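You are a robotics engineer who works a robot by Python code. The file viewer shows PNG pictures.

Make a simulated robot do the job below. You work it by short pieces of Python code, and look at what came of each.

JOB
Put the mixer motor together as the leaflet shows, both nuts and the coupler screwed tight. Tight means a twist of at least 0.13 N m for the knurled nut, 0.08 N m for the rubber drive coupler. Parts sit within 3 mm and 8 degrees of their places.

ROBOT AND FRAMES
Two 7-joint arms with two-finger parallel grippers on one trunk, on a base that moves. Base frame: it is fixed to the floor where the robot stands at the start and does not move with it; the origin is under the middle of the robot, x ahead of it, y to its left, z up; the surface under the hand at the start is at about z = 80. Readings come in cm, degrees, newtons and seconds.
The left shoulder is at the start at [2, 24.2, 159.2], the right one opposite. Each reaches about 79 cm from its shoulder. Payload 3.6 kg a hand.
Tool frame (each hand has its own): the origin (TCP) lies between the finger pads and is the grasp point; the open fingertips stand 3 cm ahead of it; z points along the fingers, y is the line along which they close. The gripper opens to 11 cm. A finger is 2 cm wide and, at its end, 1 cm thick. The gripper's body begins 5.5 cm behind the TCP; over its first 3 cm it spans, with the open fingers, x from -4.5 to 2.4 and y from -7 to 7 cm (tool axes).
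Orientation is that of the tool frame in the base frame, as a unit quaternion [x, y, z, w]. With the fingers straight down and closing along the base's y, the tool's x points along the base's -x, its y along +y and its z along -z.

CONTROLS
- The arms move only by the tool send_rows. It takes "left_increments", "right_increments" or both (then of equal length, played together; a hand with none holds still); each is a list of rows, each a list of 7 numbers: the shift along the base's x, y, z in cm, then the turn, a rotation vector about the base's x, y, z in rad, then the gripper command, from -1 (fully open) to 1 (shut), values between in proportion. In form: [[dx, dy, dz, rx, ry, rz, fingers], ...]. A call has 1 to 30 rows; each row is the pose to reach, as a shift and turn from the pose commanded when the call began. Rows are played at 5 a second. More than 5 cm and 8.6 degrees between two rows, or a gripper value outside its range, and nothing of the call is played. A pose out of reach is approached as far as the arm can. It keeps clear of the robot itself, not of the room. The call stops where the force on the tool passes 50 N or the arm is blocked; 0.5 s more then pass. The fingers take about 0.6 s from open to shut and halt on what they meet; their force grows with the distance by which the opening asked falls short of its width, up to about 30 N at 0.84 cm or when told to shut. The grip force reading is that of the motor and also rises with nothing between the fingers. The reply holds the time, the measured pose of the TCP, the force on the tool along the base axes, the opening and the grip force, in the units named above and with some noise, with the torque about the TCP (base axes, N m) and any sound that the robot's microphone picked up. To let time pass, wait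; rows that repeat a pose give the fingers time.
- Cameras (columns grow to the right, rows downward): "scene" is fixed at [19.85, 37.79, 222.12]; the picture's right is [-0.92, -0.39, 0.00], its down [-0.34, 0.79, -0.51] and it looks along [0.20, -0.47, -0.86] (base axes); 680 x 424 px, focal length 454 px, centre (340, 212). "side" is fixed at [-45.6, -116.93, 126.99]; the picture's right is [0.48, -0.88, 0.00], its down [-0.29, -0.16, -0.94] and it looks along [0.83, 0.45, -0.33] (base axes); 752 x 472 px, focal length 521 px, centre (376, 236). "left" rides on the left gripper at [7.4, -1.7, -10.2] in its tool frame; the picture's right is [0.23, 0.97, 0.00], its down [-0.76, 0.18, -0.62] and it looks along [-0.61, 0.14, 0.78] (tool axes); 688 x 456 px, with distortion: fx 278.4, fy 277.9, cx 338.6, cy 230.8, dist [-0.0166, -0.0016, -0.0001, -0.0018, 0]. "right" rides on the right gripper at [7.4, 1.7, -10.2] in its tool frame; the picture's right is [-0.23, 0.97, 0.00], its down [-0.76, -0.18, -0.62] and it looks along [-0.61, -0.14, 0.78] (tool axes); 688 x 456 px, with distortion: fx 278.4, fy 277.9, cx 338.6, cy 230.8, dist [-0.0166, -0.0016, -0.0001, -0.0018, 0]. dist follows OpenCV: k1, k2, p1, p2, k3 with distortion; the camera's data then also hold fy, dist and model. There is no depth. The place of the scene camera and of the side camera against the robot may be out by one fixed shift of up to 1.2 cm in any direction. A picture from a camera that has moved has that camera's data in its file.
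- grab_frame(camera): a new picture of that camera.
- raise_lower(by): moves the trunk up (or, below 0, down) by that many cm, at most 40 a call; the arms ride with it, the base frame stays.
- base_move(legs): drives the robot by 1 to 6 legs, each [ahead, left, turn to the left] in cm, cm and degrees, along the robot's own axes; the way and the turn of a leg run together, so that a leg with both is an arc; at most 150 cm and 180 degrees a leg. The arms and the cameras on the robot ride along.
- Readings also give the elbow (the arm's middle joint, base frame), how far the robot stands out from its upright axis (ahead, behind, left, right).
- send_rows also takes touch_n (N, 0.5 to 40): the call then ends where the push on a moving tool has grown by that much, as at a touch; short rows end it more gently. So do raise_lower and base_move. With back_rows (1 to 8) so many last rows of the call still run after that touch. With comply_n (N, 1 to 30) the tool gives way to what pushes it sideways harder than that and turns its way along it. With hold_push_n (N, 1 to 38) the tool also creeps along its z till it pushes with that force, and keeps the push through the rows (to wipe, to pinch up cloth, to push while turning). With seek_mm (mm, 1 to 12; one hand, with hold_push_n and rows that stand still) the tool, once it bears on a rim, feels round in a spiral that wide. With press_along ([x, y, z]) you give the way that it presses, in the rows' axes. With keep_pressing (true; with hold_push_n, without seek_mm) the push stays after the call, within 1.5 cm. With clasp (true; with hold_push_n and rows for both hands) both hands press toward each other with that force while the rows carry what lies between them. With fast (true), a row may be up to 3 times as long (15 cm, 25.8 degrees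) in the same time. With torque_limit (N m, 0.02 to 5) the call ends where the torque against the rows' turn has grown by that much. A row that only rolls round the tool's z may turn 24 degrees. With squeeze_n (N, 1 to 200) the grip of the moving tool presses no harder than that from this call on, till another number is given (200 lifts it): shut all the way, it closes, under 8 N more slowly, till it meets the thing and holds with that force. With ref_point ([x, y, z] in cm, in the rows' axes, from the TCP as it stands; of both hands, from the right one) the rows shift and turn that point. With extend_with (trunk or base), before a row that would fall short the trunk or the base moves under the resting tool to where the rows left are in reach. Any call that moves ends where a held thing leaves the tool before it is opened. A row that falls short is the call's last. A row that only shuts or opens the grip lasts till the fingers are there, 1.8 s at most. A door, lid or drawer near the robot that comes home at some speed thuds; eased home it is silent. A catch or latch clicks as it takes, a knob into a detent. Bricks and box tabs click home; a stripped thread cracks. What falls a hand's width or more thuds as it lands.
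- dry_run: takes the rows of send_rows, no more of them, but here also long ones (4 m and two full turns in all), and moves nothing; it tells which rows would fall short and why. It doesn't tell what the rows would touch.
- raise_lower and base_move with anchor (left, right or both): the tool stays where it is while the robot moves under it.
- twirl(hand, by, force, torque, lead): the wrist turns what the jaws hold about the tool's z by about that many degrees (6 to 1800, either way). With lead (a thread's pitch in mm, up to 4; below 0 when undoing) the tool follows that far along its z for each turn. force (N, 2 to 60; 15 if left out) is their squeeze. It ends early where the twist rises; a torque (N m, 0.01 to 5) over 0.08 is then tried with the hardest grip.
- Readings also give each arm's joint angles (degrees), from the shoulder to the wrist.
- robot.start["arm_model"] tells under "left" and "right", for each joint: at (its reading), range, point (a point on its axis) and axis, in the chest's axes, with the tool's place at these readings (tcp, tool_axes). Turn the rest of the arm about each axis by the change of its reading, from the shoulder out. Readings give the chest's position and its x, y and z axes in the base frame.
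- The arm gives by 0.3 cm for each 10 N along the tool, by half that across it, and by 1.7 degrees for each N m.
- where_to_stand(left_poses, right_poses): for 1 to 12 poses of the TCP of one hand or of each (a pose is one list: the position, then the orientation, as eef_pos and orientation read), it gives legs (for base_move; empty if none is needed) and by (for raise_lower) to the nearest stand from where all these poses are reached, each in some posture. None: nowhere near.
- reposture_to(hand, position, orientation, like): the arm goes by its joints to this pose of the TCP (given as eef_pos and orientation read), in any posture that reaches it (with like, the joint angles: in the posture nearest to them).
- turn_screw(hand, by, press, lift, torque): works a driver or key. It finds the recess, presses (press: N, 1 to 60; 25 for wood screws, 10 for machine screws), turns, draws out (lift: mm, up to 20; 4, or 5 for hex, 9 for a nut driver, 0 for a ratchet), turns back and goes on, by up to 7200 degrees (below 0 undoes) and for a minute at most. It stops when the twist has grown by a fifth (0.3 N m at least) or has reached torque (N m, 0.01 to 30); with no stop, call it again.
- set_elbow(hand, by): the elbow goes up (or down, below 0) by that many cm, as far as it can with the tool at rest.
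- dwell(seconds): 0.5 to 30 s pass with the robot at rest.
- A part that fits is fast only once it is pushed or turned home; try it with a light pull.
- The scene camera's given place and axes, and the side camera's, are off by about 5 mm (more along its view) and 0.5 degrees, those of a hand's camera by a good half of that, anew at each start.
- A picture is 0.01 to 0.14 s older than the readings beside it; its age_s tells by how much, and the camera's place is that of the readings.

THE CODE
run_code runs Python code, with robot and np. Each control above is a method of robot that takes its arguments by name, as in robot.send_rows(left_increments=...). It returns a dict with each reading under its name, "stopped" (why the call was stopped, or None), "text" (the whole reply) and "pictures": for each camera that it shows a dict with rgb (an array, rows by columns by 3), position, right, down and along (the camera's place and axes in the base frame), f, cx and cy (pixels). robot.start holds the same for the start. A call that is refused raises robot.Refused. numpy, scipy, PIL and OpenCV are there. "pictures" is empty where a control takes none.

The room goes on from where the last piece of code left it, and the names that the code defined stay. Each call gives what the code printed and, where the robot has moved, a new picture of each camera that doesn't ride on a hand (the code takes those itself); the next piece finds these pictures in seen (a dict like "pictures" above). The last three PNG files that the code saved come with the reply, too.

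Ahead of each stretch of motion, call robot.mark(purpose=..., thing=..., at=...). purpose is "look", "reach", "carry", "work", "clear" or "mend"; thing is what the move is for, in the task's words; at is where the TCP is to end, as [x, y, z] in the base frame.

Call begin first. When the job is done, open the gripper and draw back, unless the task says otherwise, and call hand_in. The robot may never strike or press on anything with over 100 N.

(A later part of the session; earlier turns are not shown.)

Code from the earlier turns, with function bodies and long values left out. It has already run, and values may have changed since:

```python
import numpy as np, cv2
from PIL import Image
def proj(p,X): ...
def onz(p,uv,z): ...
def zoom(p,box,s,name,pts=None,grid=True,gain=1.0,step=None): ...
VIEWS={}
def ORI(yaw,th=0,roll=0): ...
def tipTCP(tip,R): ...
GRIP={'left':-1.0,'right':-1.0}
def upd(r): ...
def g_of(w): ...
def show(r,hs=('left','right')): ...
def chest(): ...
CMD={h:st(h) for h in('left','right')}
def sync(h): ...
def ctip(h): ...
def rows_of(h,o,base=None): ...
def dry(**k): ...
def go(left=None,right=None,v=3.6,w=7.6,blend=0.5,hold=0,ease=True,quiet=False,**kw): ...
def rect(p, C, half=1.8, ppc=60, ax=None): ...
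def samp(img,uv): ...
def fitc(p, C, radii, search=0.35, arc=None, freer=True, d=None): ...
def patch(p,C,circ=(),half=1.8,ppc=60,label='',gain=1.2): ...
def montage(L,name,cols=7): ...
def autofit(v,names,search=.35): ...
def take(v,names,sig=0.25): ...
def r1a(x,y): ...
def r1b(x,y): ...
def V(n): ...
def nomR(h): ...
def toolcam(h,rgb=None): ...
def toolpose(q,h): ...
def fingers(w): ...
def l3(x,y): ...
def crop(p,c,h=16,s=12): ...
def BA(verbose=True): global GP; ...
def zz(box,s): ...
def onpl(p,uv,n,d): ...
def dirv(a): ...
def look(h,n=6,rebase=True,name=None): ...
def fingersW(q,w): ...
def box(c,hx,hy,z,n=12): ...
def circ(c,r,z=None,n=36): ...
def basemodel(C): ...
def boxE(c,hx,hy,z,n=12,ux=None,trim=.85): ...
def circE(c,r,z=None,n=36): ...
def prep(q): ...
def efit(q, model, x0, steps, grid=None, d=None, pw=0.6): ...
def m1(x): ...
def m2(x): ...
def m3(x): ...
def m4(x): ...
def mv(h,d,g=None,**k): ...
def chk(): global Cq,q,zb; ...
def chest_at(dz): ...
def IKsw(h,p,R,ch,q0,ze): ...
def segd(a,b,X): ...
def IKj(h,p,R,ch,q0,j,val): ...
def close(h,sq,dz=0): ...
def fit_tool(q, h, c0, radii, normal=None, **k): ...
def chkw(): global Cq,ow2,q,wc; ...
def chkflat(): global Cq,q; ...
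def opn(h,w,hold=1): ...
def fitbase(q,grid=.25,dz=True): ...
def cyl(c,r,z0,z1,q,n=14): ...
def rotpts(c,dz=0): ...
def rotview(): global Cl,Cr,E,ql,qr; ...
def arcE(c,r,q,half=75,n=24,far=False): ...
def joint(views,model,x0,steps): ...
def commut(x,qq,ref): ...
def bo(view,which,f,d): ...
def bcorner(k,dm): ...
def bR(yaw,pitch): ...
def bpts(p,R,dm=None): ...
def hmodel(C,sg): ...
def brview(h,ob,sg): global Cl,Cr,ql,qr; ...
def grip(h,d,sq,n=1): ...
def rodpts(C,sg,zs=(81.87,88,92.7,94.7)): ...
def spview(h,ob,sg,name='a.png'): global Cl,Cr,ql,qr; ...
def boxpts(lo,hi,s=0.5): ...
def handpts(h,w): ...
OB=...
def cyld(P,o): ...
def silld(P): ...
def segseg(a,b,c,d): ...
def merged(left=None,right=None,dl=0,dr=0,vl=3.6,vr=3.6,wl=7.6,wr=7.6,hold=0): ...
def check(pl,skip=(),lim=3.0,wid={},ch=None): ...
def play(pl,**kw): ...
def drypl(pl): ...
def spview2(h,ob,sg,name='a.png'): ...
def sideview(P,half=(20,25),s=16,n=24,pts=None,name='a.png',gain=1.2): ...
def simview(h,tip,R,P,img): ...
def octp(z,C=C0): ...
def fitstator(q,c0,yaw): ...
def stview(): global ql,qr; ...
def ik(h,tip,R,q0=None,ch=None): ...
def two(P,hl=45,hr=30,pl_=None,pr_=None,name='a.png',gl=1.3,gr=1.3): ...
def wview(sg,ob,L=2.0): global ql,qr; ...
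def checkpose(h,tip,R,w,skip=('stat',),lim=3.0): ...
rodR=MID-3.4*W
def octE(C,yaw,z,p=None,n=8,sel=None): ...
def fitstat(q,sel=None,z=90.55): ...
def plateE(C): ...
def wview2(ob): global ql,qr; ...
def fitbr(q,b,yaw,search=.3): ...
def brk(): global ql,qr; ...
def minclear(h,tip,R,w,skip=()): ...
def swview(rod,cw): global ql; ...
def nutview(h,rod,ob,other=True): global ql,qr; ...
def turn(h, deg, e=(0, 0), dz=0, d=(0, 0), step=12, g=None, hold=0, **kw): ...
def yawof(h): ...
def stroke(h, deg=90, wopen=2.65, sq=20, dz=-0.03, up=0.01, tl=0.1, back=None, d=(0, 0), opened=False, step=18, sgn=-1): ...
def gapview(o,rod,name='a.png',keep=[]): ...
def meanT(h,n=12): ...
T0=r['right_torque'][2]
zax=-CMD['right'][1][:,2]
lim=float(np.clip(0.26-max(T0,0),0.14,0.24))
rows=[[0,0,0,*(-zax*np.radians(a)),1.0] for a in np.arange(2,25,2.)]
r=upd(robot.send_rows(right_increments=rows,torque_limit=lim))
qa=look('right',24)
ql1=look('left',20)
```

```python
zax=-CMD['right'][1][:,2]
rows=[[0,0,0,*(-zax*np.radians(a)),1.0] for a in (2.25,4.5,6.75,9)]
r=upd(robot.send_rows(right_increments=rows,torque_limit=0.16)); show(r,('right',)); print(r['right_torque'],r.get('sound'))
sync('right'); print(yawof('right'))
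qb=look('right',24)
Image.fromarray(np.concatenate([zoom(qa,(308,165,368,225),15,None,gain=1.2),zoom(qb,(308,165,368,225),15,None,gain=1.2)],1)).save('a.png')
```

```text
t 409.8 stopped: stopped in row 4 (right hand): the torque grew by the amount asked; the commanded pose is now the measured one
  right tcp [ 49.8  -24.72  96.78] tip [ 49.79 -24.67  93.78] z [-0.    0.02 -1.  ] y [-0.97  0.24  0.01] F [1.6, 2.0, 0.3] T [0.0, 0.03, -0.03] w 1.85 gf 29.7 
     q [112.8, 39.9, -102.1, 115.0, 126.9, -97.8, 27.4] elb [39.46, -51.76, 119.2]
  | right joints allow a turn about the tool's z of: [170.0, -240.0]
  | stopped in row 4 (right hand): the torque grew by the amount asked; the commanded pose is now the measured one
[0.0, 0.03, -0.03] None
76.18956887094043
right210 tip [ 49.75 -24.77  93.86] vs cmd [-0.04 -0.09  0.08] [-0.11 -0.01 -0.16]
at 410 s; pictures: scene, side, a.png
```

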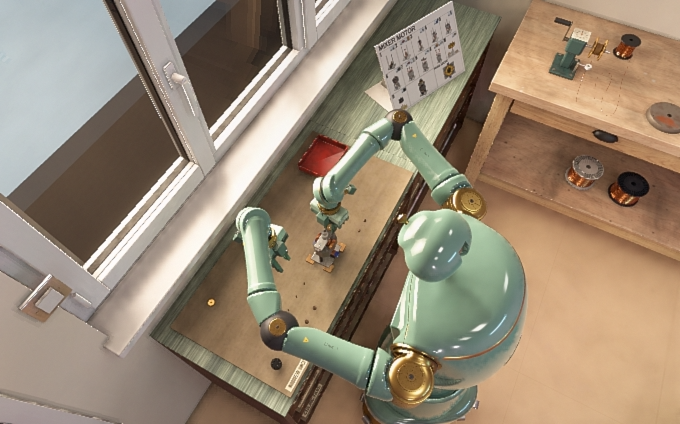

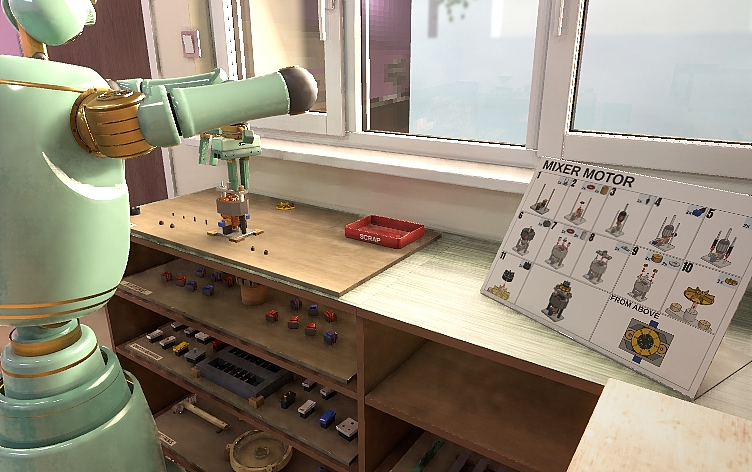

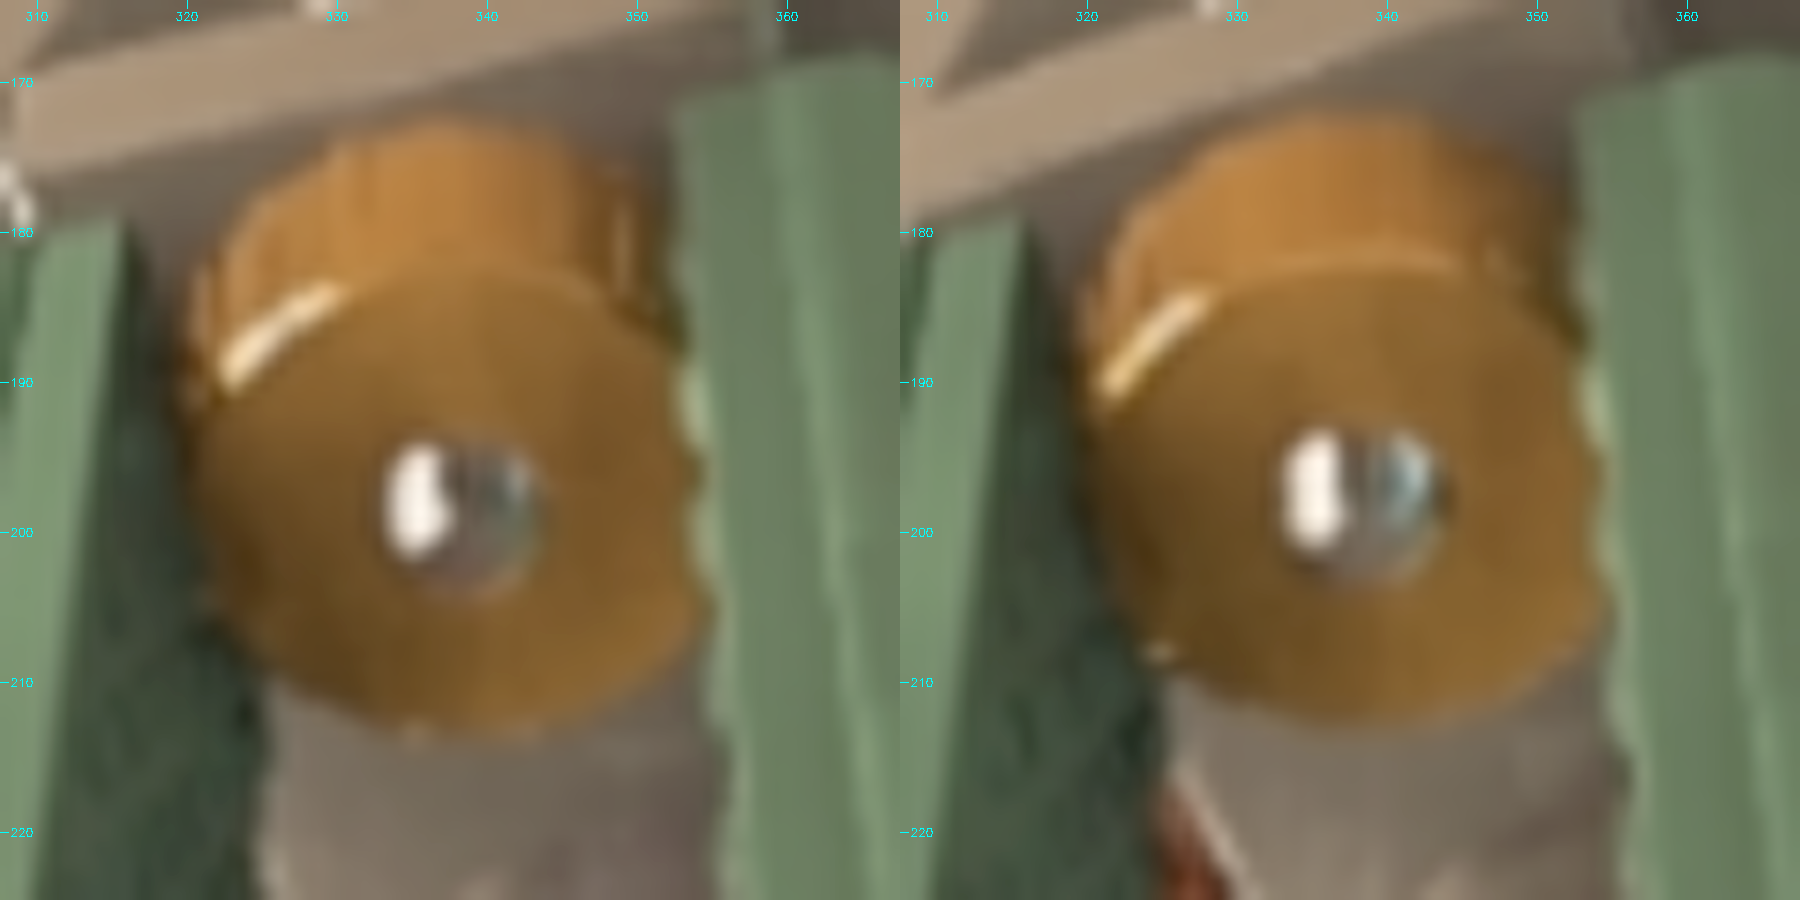

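```python
nB=np.array([76.89,8.9,82.03]); FAN=np.array([76.34,-17.32,82.24])
for yaw,th in [(-185,-10),(-185,-15),(-185,-20),(-170,-20),(-200,-20),(-5,10),(-5,15)]:
    print('L',yaw,th,end=' '); checkpose('left',np.r_[nB[:2],81.65],ORI(yaw,th),3.0)
for yaw,th in [(195,-15),(195,-20),(195,-25),(180,-25),(180,-30),(170,-25),(15,20)]:
    print('R',yaw,th,end=' '); checkpose('right',np.r_[FAN[:2],81.75],ORI(yaw,th),6.5)
```

```text
L -185 -10 {('cam', 'sill'): -0.19} hands 29.5 (array([  91.,    0., -102.,   11.,  122.,  -80., -151.]), np.float64(0.4), array([ 44.,  12., 109.]))
L -185 -15 {('cam', 'sill'): 0.53} hands 28.9 (array([  91.,   12.,  -95.,   35.,  106.,  -75., -139.]), np.float64(0.0), array([ 44.,  18., 109.]))
L -185 -20 {('cam', 'sill'): 1.72} hands 28.5 (array([  90.,   18.,  -93.,   47.,   96.,  -71., -132.]), np.float64(0.0), array([ 44.,  21., 108.]))
L -170 -20 {('cam', 'sill'): 1.73} hands 25.9 (array([  91.,   15.,  -97.,   46.,   96.,  -73., -113.]), np.float64(0.0), array([ 44.,  20., 109.]))
L -200 -20 {('cam', 'sill'): 1.13} hands 31.5 (array([  88.,   19.,  -89.,   45.,  100.,  -70., -153.]), np.float64(0.0), array([ 43.,  22., 108.]))
L -5 10 {} hands 29.5 (array([  92.,    0., -109.,   11.,  128.,  -80.,   29.]), np.float64(0.39), array([ 44.,  12., 109.]))
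L -5 15 {} hands 29.0 (array([  95.,   11., -112.,   35.,  120.,  -69.,   39.]), np.float64(0.0), array([ 45.,  18., 111.]))
R 195 -15 {('body', 'sill'): 2.85, ('upper', 'sill'): 2.2, ('cam', 'sill'): -0.05} hands 5.2 (array([  91.,   -5.,  -99.,   19.,  112.,  -75., -148.]), np.float64(0.03), array([ 44., -28., 109.]))
R 195 -20 {('cam', 'sill'): 0.59} hands 4.8 (array([  91.,    4.,  -99.,   39.,  102.,  -68., -137.]), np.float64(0.01), array([ 45., -33., 109.]))
R 195 -25 {('cam', 'sill'): 1.24} hands 5.0 (array([  92.,    9., -102.,   50.,   95.,  -61., -131.]), np.float64(0.0), array([ 45., -36., 109.]))
R 180 -25 {('cam', 'sill'): 1.6} hands 3.0 (array([  94.,    5., -107.,   48.,   94.,  -65., -111.]), np.float64(0.0), array([ 45., -34., 110.]))
R 180 -30 {('cam', 'sill'): 2.61} hands 3.3 (array([  96.,    7., -112.,   55.,   87.,  -60., -102.]), np.float64(0.0), array([ 45., -35., 111.]))
R 170 -25 {('cam', 'sill'): 1.74} hands 3.2 (array([  94.,    2., -109.,   44.,   95.,  -69., -100.]), np.float64(0.01), array([ 45., -32., 110.]))
R 15 20 {('body', 'sill'): 1.6, ('upper', 'sill'): 2.78} hands 4.9 (array([  94.,    4., -107.,   39.,  109.,  -65.,   42.]), np.float64(0.0), array([ 45., -33., 110.]))
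at 410 s; pictures: none, as the robot has not moved
```

```python
OB['nutA']=(rodR[:2].copy(),1.0,94.55)
robot.mark(purpose='clear',thing='knurled nut (tight on the right rod)',at=[49.8,-24.7,97])
r=opn('right',2.8,hold=0)
RN=ORI(-175,-20); RF=ORI(182,-28)
t0=ctip('right'); R0=CMD['right'][1]
wr=[(t0+[0,-0.1,2.0],R0,g_of(3.0)),(t0+[1.0,-1.0,5.5],ORI(85,0),g_of(3.5)),(np.array([62,-22,96.]),ORI(140,-12),g_of(5.5)),(np.array([73.5,-17.5,88.]),RF,g_of(6.8)),(np.array([75.9,-17.32,84.2]),RF,g_of(6.8))]
wl=[(np.array([66,2.,93.]),ORI(-178,-5),g_of(3.2)),(np.array([75.0,8.6,86.5]),RN,g_of(3.2)),(np.array([76.6,8.9,83.4]),RN,g_of(3.2))]
pl=merged(wl,wr); check(pl,skip=('stat',),lim=1.5); drypl(pl)
```

```text
19 rows; arm axes [21.5  0. ] hands [10.2  0. ] {('right', 'finger', 'rodR'): (1.13, 0), ('right', 'finger', 'br00'): (1.22, 0), ('right', 'finger', 'br01'): (1.21, 0), ('right', 'finger', 'br10'): (1.23, 0), ('right', 'finger', 'br11'): (1.23, 0), ('right', 'finger', 'br20'): (1.26, 0), ('right', 'finger', 'br21'): (1.46, 0), ('right', 'finger', 'nutA'): (0.41, 0)} end q {'left': array([  84.,   17.,  -74.,   50.,   83.,  -85., -117.]), 'right': array([  86.,   11.,  -85.,   57.,   77.,  -77., -107.])}
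every row is in reach
at 411 s; pictures: scene, side
```

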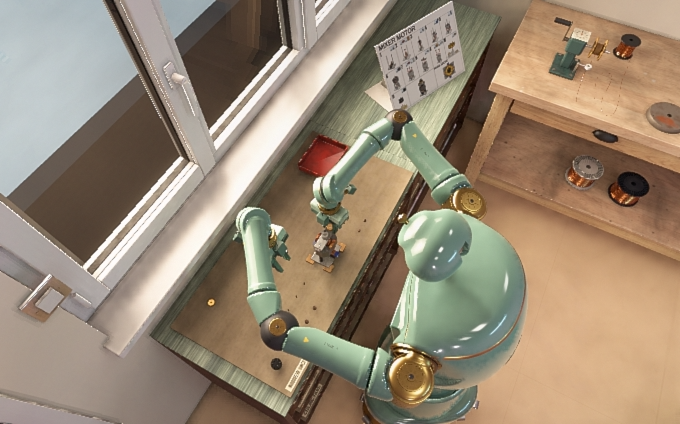

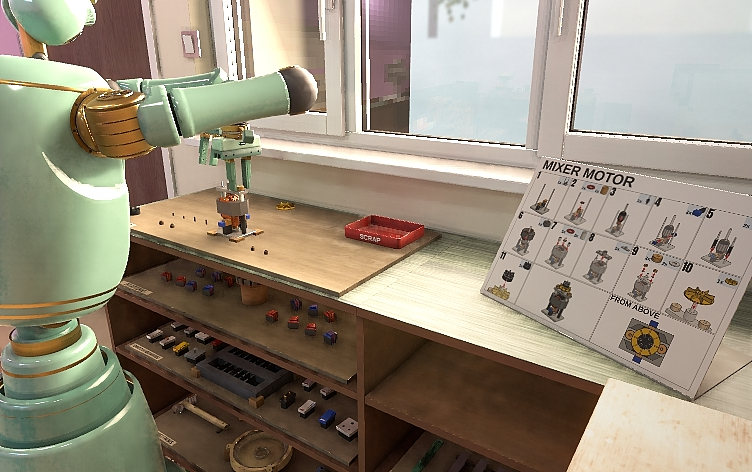

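```python
robot.mark(purpose='reach',thing='second knurled nut (left hand) and fan (right hand)',at=list(np.round(tipTCP(np.array([76.6,8.9,83.4]),RN),1)))
r=play(pl)
ql=look('left',14); qr=look('right',14)
c,rs,s=fitc(ql,nB,[0.27,1.0],search=.5); print('nut',c,rs,s)
u=proj(ql,c)[0].round().astype(int); A=zoom(ql,(u[0]-75,u[1]-75,u[0]+75,u[1]+75),6,None,gain=1.2,pts=proj(ql,circ(c,1.0,82.03,24)[:,:3]))
u=proj(qr,FAN)[0].round().astype(int); B=zoom(qr,(u[0]-75,u[1]-75,u[0]+75,u[1]+75),6,None,gain=1.2,pts=proj(qr,np.r_[circ(FAN,2.7,81.3,24)[:,:3],circ(FAN,.4,82.24,12)[:,:3]]))
Image.fromarray(np.concatenate([A,B],1)).save('a.png')
```

```text
t 414.9 stopped: None
  left tcp [75.3   8.69 86.27] tip [76.32  8.77 83.45] z [ 0.34  0.03 -0.94] y [ 0.08 -1.    0.  ] F [-0.5, 0.0, -0.2] T [0.05, 0.01, 0.01] w 3.22 gf 0.0 
     q [81.9, 16.7, -70.1, 51.2, 80.7, -87.4, -116.4] elb [42.83, 20.71, 105.66]
  right tcp [ 74.41 -17.16  86.45] tip [ 75.82 -17.11  83.8 ] z [ 0.47  0.02 -0.88] y [ 0.04 -1.    0.  ] F [0.6, 0.4, -0.9] T [-0.03, -0.02, 0.01] w 6.79 gf 0.0 
     q [84.3, 10.0, -81.5, 57.2, 74.7, -78.8, -108.2] elb [43.65, -36.58, 106.42]
  | left joints allow a turn about the tool's z of: [50.0, -290.0]
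  | right joints allow a turn about the tool's z of: [320.0, -60.0]
  err left [-0.28 -0.12  0.05] [-0.16  0.05 -0.14]
  err right [-0.08  0.21 -0.4 ] [-0.22 -0.02  0.31]
left211 tip [76.34  8.84 83.39] vs cmd [-0.26 -0.06 -0.01] [-0.09  0.13 -0.22]
right212 tip [ 75.78 -17.14  83.87] vs cmd [-0.12  0.18 -0.33] [-0.17 -0.01  0.29]
nut [76.9   8.95 82.03] [0.26 1.01] 13.562223747646334
at 415 s; pictures: scene, side, a.png
```

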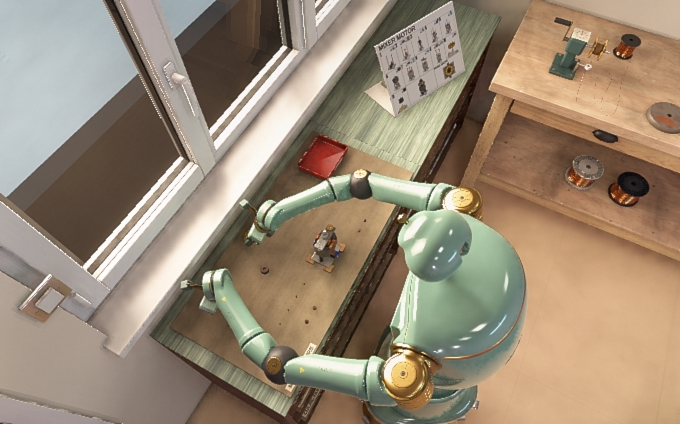

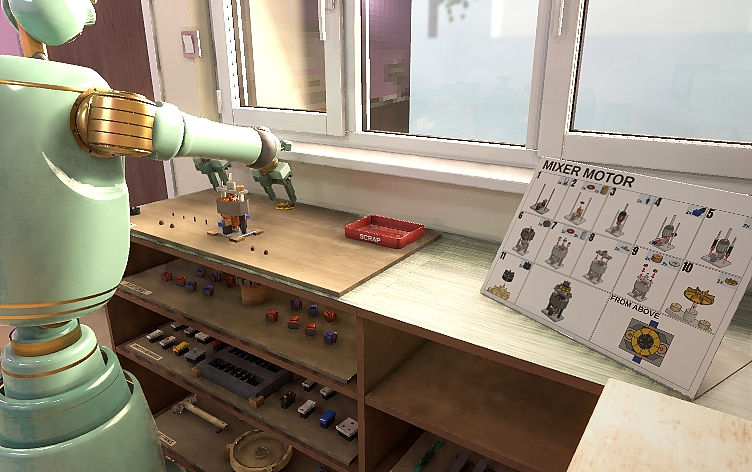

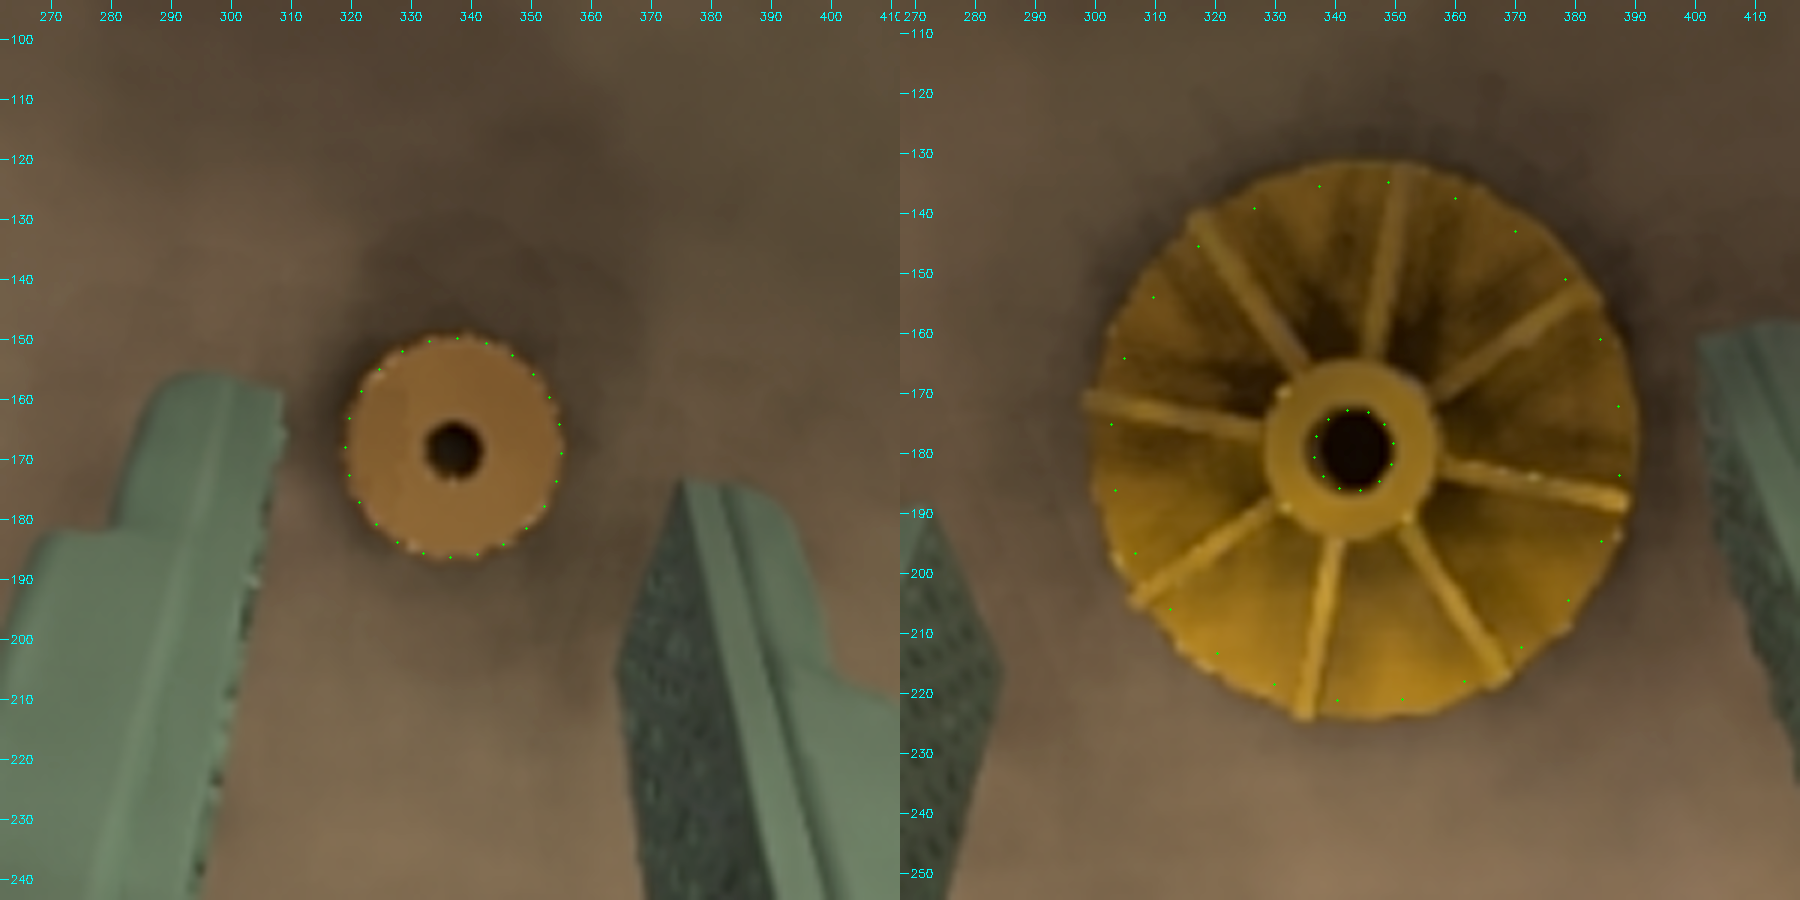

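```python
def bestviews(P,minang=40,n=6):
    L=[]
    for k in VIEWS:
        q=V(k); d=P-np.array(q['position']); dist=np.linalg.norm(d); ang=np.degrees(np.arccos(-d[2]/dist))
        if d@np.array(q['along'])<0.55*dist: continue
        u=proj(q,P)[0]; H,W_=q['rgb'].shape[:2]
        if not(25<u[0]<W_-25 and 25<u[1]<min(H-25,290 if VIEWS[k][0] in('left','right') else 999)): continue
        if ang>=minang: L.append((q['f']/dist,ang,k,u))
    L.sort(key=lambda x:-x[0]); return L[:n]
L=bestviews(FAN,45,8); print([(round(a,1),round(b),k) for a,b,k,u in L])
ims=[]
for a,b,k,u in L:
    u=u.round().astype(int); q=V(k); hw=45
    x0=int(np.clip(u[0]-hw,0,q['rgb'].shape[1]-2*hw)); y0=int(np.clip(u[1]-hw,0,q['rgb'].shape[0]-2*hw))
    ims.append(zoom(q,(x0,y0,x0+2*hw,y0+2*hw),5,None,gain=1.3))
Image.fromarray(np.concatenate([np.concatenate(ims[:4],1),np.concatenate(ims[4:8],1)],0)).save('a.png')
Image.fromarray(zoom(qr,(318,154,368,204),16,None,gain=2.2)).save('b.png')
```

```text
[(np.float64(12.0), 57, 'right169'), (np.float64(11.9), 57, 'right167'), (np.float64(11.3), 53, 'right165'), (np.float64(9.8), 64, 'left40'), (np.float64(9.8), 64, 'left38'), (np.float64(9.4), 60, 'left41'), (np.float64(8.0), 62, 'left26'), (np.float64(8.0), 62, 'left37')]
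at 415 s; pictures: a.png, b.png
```

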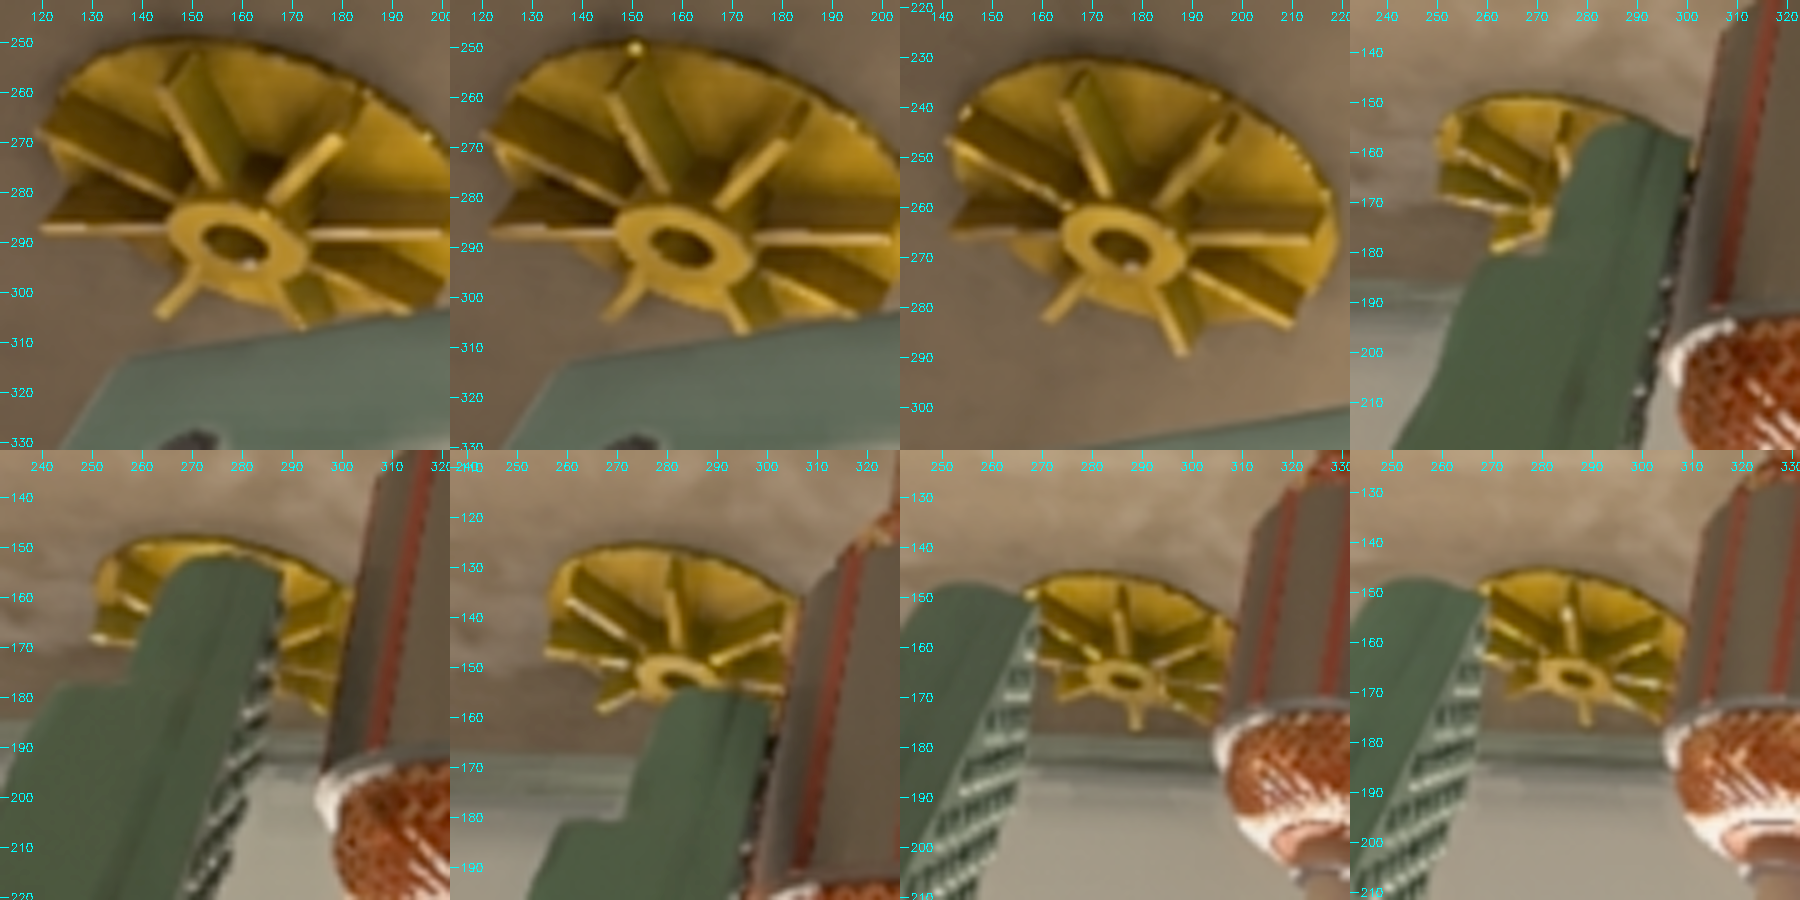

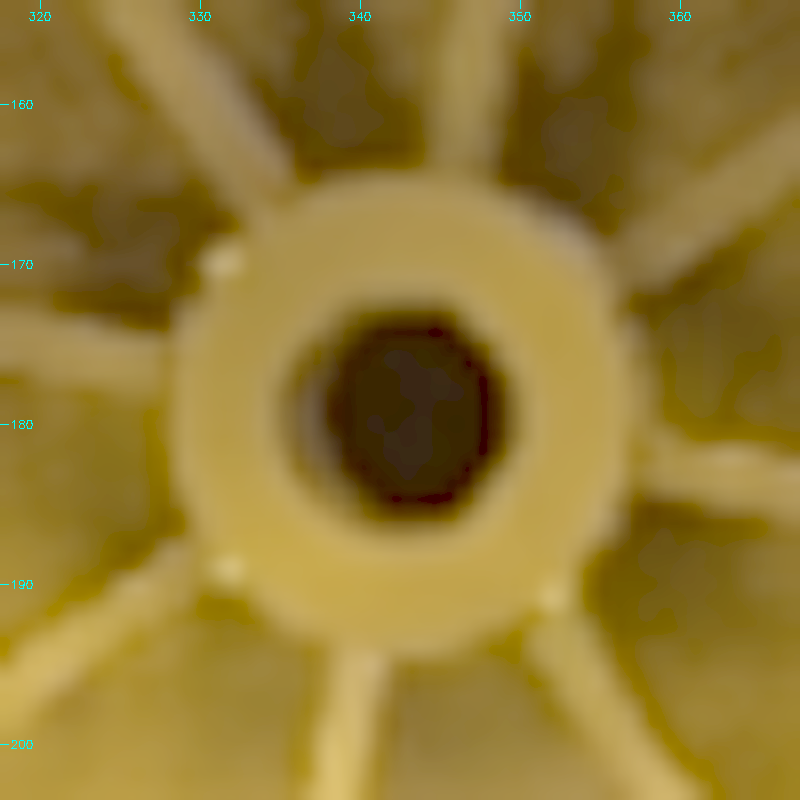

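```python
cF,rs,s=fitc(qr,FAN,[0.43,0.85],search=.3); print(cF,rs,s)
tips=[(389,188),(298,171),(384,153),(306,204),(352,131),(335,224),(316,141),(368,218)]
P=np.array([onz(qr,np.array(t,float),82.0) for t in tips]).reshape(-1,3); print(P)
for i in range(0,8,2):
    d=P[i]-P[i+1]; print(np.degrees(np.arctan2(d[1],d[0]))%180,np.linalg.norm(d),(P[i]+P[i+1])/2)
for yaw,th in [(204,-26),(204,-28),(159,-26),(159,-28)]:
    print('R',yaw,th,end=' '); checkpose('right',np.r_[cF[:2]-0.3*dirv(yaw)[:2],81.75],ORI(yaw,th),6.8)
checkpose('left',[77.1,8.97,81.62],RN,3.2)
```

```text
[ 76.35 -17.28  82.24] [0.43 0.89] 13.40000557759523
[[ 75.4  -19.95  82.  ]
 [ 77.31 -14.63  82.  ]
 [ 77.47 -19.93  82.  ]
 [ 75.23 -14.75  82.  ]
 [ 79.03 -18.27  82.  ]
 [ 73.71 -16.34  82.  ]
 [ 78.86 -16.06  82.  ]
 [ 73.78 -18.44  82.  ]]
70.24379495599017 5.647808161132776 [ 76.35 -17.29  82.  ]
113.36277824042563 5.648725612903687 [ 76.35 -17.34  82.  ]
160.11132181489546 5.662333673510223 [ 76.37 -17.31  82.  ]
25.141874210483845 5.60633775973457 [ 76.32 -17.25  82.  ]
R 204 -26 {('cam', 'sill'): 1.06} hands 15.9 (array([  82.,   10.,  -77.,   49.,   82.,  -70., -145.]), np.float64(0.0), array([ 43., -36., 105.]))
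R 204 -28 {('cam', 'sill'): 1.38} hands 16.0 (array([  81.,   12.,  -77.,   52.,   80.,  -68., -143.]), np.float64(0.0), array([ 43., -37., 105.]))
R 159 -26 {('cam', 'sill'): 1.77} hands 11.4 (array([ 85.,  -3., -82.,  36.,  74., -83., -91.]), np.float64(0.0), array([ 44., -29., 106.]))
R 159 -28 {('cam', 'sill'): 2.16} hands 11.2 (array([ 84.,  -2., -83.,  39.,  72., -83., -88.]), np.float64(0.0), array([ 44., -30., 106.]))
{('cam', 'sill'): 1.51} hands 14.8 (array([  81.,   14.,  -70.,   45.,   79.,  -83., -121.]), np.float64(0.0), array([ 43.,  20., 105.]))
at 415 s; pictures: none, as the robot has not moved
```

```python
RF=ORI(160,-27); nB=c.copy()
tF=np.r_[cF[:2]-0.3*dirv(160)[:2],81.75]; tN=np.r_[nB[:2]-0.2*dirv(-175)[:2],81.62]
robot.mark(purpose='reach',thing='second knurled nut (left hand) and fan (right hand)',at=list(np.round(tipTCP(tN,RN),1)))
wl=[(tN+[0,0,1.1],RN,g_of(3.2)),(tN+[0,0,0.45],RN,g_of(3.2))]; wr=[(tF+[0,0,1.3],RF,g_of(6.8)),(tF+[0,0,0.5],RF,g_of(6.8))]
pl=merged(wl,wr,vl=0.6,vr=1.0,wr=6); check(pl,lim=2.0)
r=play(pl)
ql=look('left',12); qr=look('right',12)
c,rs,s=fitc(ql,nB,[0.27,1.0],search=.4); print('nut',c,rs,s,'in hand',(c-ql['tip'])@ql['R'])
cF2,rs,s=fitc(qr,cF,[0.43,0.88],search=.4); print('fan',cF2,rs,s,'in hand',(cF2-qr['tip'])@qr['R'])
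u=proj(ql,c)[0].round().astype(int); A=zoom(ql,(u[0]-75,u[1]-75,u[0]+75,u[1]+75),6,None,gain=1.5)
u=proj(qr,cF2)[0].round().astype(int); B=zoom(qr,(u[0]-90,u[1]-90,u[0]+90,u[1]+90),5,None,gain=1.5)
Image.fromarray(np.concatenate([A,B],1)).save('a.png')
```

```text
7 rows; arm axes [22.4  6. ] hands [11.6  6. ] {('left', 'cam', 'sill'): (1.83, 4)} end q {'left': array([  81.,   15.,  -70.,   46.,   79.,  -84., -120.]), 'right': array([ 85.,  -1., -82.,  39.,  73., -83., -90.])}
t 416.6 stopped: None
  left tcp [76.38  8.99 85.  ] tip [77.4   9.07 82.18] z [ 0.34  0.03 -0.94] y [ 0.08 -1.    0.  ] F [0.6, -0.5, -0.6] T [0.0, -0.03, 0.0] w 3.22 gf 0.1 
     q [81.9, 13.6, -69.8, 43.7, 79.4, -83.5, -121.7] elb [43.14, 18.98, 105.39]
  right tcp [ 75.59 -16.89  85.07] tip [ 76.87 -17.34  82.4 ] z [ 0.43 -0.15 -0.89] y [-0.34 -0.94 -0.  ] F [-1.3, -0.9, -0.2] T [0.0, -0.02, -0.02] w 6.79 gf 0.1 
     q [84.8, -1.4, -81.5, 38.4, 72.8, -83.3, -90.7] elb [43.56, -30.04, 106.46]
  | left joints allow a turn about the tool's z of: [50.0, -300.0]
  | right joints allow a turn about the tool's z of: [270.0, -80.0]
  err left [0.3  0.11 0.11] [-0.16  0.05 -0.14]
  err right [0.24 0.02 0.15] [ 0.12 -0.02  0.25]
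left213 tip [77.37  9.1  82.12] vs cmd [0.27 0.13 0.05] [-0.07  0.18 -0.05]
right214 tip [ 76.68 -17.35  82.48] vs cmd [0.05 0.03 0.23] [0.3  0.05 0.24]
nut [76.88  8.9  82.03] [0.27 1.02] 11.853515645275875 in hand [-0.51  0.16 -0.08]
fan [ 76.27 -17.27  82.24] [0.43 0.9 ] 13.575024271636417 in hand [-0.48  0.07  0.03]
at 417 s; pictures: scene, side, a.png
```

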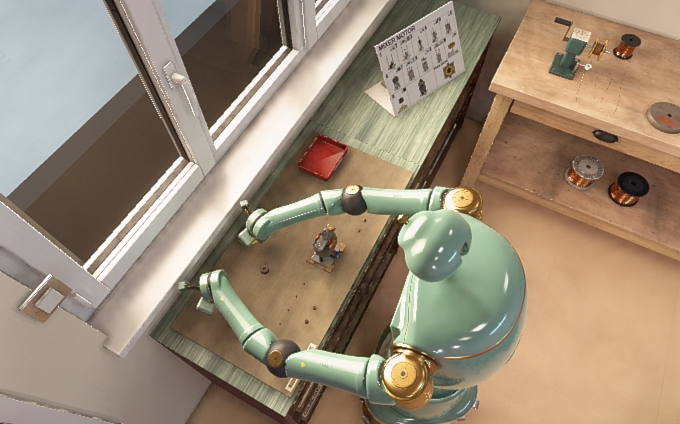

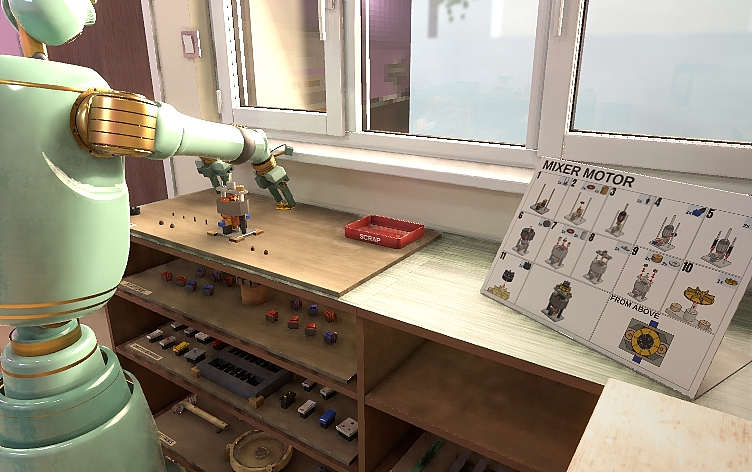

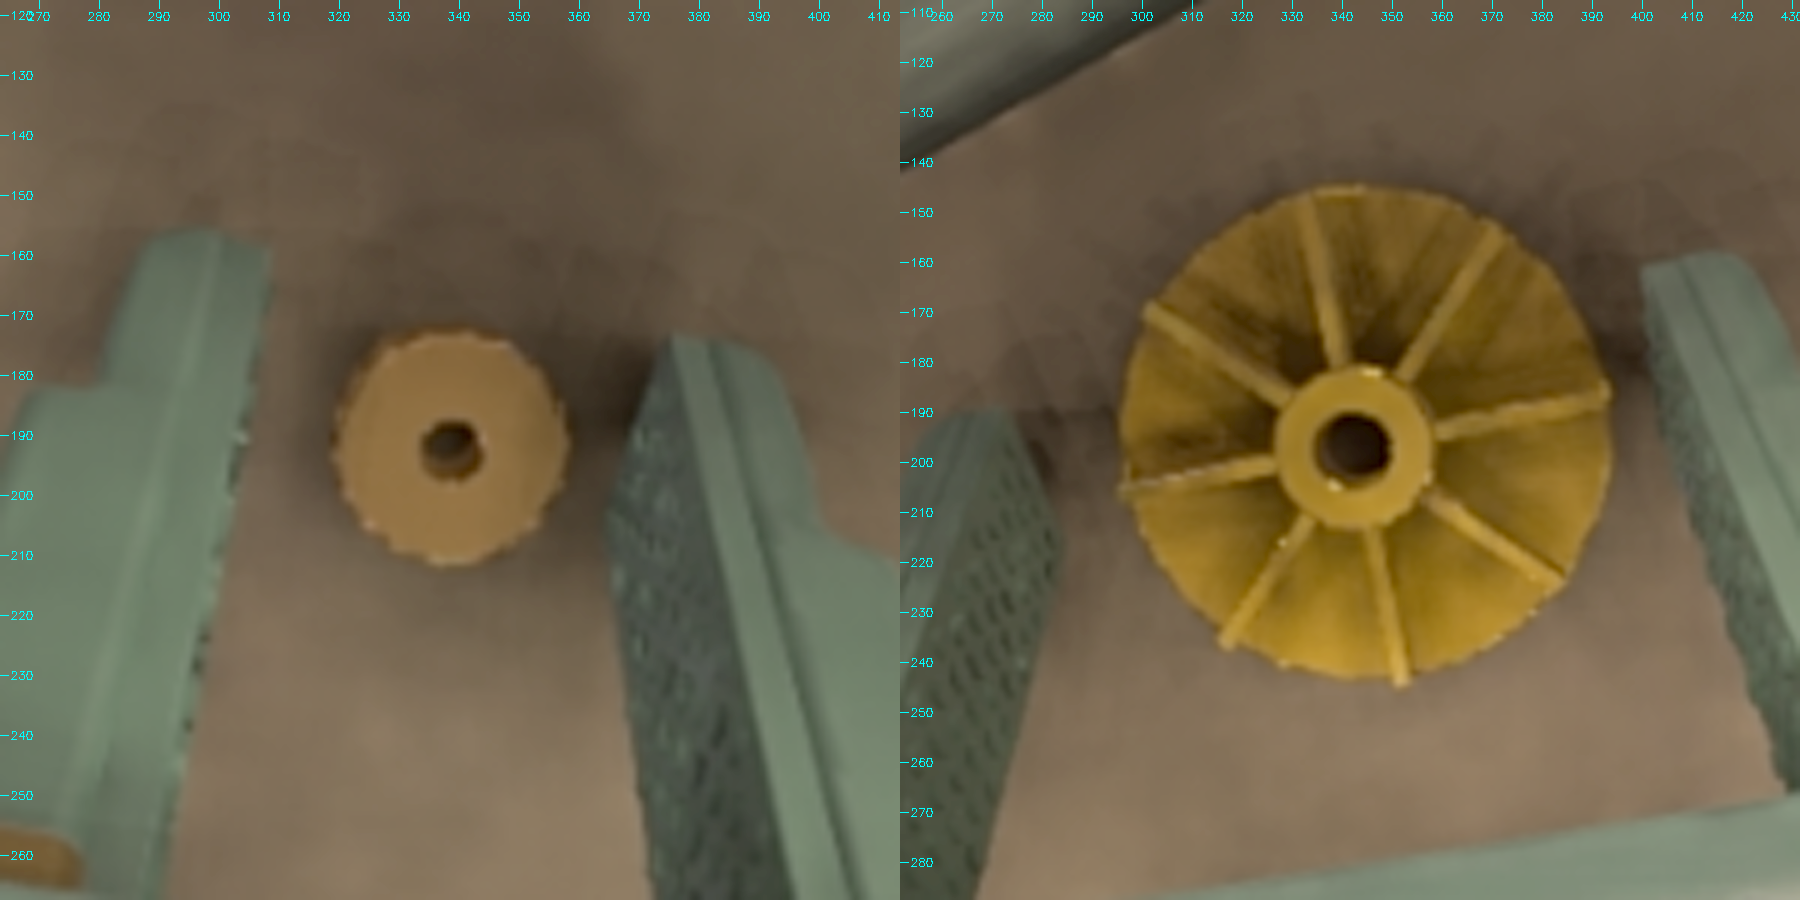

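```python
dL=np.array([-0.22,-0.13,-0.5]); dR=np.array([-0.08,-0.04,-0.66])
r=upd(robot.send_rows(left_increments=[[*(dL*k),0,0,0,GRIP['left']] for k in(.5,1)],right_increments=[[*(dR*k),0,0,0,GRIP['right']] for k in(.5,1)],touch_n=3)); show(r,('left','right'))
sync('left'); sync('right')
okL=abs(ctip('left')[2]-81.62)<0.2; okR=abs(ctip('right')[2]-81.75)<0.22
if not r['stopped'] and okL and okR:
    r=upd(robot.send_rows(left_increments=[[0,0,0,0,0,0,1.0]]*2,right_increments=[[0,0,0,0,0,0,1.0]]*2,squeeze_n=20)); GRIP['left']=GRIP['right']=1.0; show(r,('left','right'))
ql=look('left',12); qr=look('right',12)
c,rs,s=fitc(ql,c,[0.27,1.0],search=.4); obNB=(c-ql['tip'])@ql['R']; print('nut',c,rs,s,'in hand',obNB)
cF2,rs,s=fitc(qr,cF2,[0.43,0.88],search=.4); obF=(cF2-qr['tip'])@qr['R']; print('fan',cF2,rs,s,'in hand',obF)
u=proj(ql,c)[0].round().astype(int); A=zoom(ql,(u[0]-75,u[1]-75,u[0]+75,u[1]+75),6,None,gain=1.5)
u=proj(qr,cF2)[0].round().astype(int); B=zoom(qr,(u[0]-90,u[1]-90,u[0]+90,u[1]+90),5,None,gain=1.5)
Image.fromarray(np.concatenate([A,B],1)).save('a.png')
```

```text
t 417.5 stopped: None
  left tcp [76.26  8.66 84.3 ] tip [77.27  8.74 81.48] z [ 0.34  0.03 -0.94] y [ 0.09 -1.    0.  ] F [-0.5, -0.1, 0.9] T [0.03, -0.01, 0.01] w 3.22 gf 0.0 
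     q [81.3, 13.5, -70.0, 43.7, 78.9, -82.9, -121.5] elb [43.09, 19.03, 105.33]
  right tcp [ 75.32 -17.02  84.48] tip [ 76.6  -17.46  81.8 ] z [ 0.43 -0.15 -0.89] y [-0.34 -0.94 -0.01] F [0.6, 0.4, 0.8] T [-0.01, -0.02, -0.02] w 6.79 gf 0.1 
     q [84.1, -1.0, -81.8, 39.0, 72.2, -82.6, -90.4] elb [43.63, -30.43, 105.94]
  | left joints allow a turn about the tool's z of: [50.0, -300.0]
  | right joints allow a turn about the tool's z of: [270.0, -80.0]
t 418.7 stopped: None
  left tcp [76.18  8.65 84.43] tip [77.21  8.74 81.61] z [ 0.34  0.03 -0.94] y [ 0.08 -1.   -0.  ] F [-1.4, 0.9, 1.3] T [0.01, 0.01, 0.03] w 1.87 gf 17.3 
     q [81.2, 13.7, -70.0, 44.4, 78.7, -83.0, -121.1] elb [42.92, 19.13, 105.08]
  right tcp [ 75.37 -17.05  84.53] tip [ 76.65 -17.51  81.86] z [ 0.43 -0.15 -0.89] y [-0.34 -0.94  0.  ] F [0.3, -0.2, -0.1] T [0.01, 0.0, -0.02] w 5.54 gf 17.0 
     q [84.2, -1.3, -81.8, 38.5, 72.1, -82.6, -90.6] elb [43.36, -30.27, 106.24]
  | left joints allow a turn about the tool's z of: [50.0, -300.0]
  | right joints allow a turn about the tool's z of: [270.0, -80.0]
left215 tip [77.08  8.9  81.65] vs cmd [-0.2   0.16  0.17] [ 0.28 -0.25 -0.16]
right216 tip [ 76.73 -17.52  81.83] vs cmd [ 0.12 -0.05  0.03] [-0.39 -0.2  -0.22]
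nut [76.79  8.85 82.03] [0.27 1.01] 10.234403369526163 in hand [-0.14  0.02 -0.46]
fan [ 76.6  -17.42  82.24] [0.43 0.89] 12.614436816214468 in hand [ 0.05 -0.05 -0.43]
at 419 s; pictures: scene, side, a.png
```

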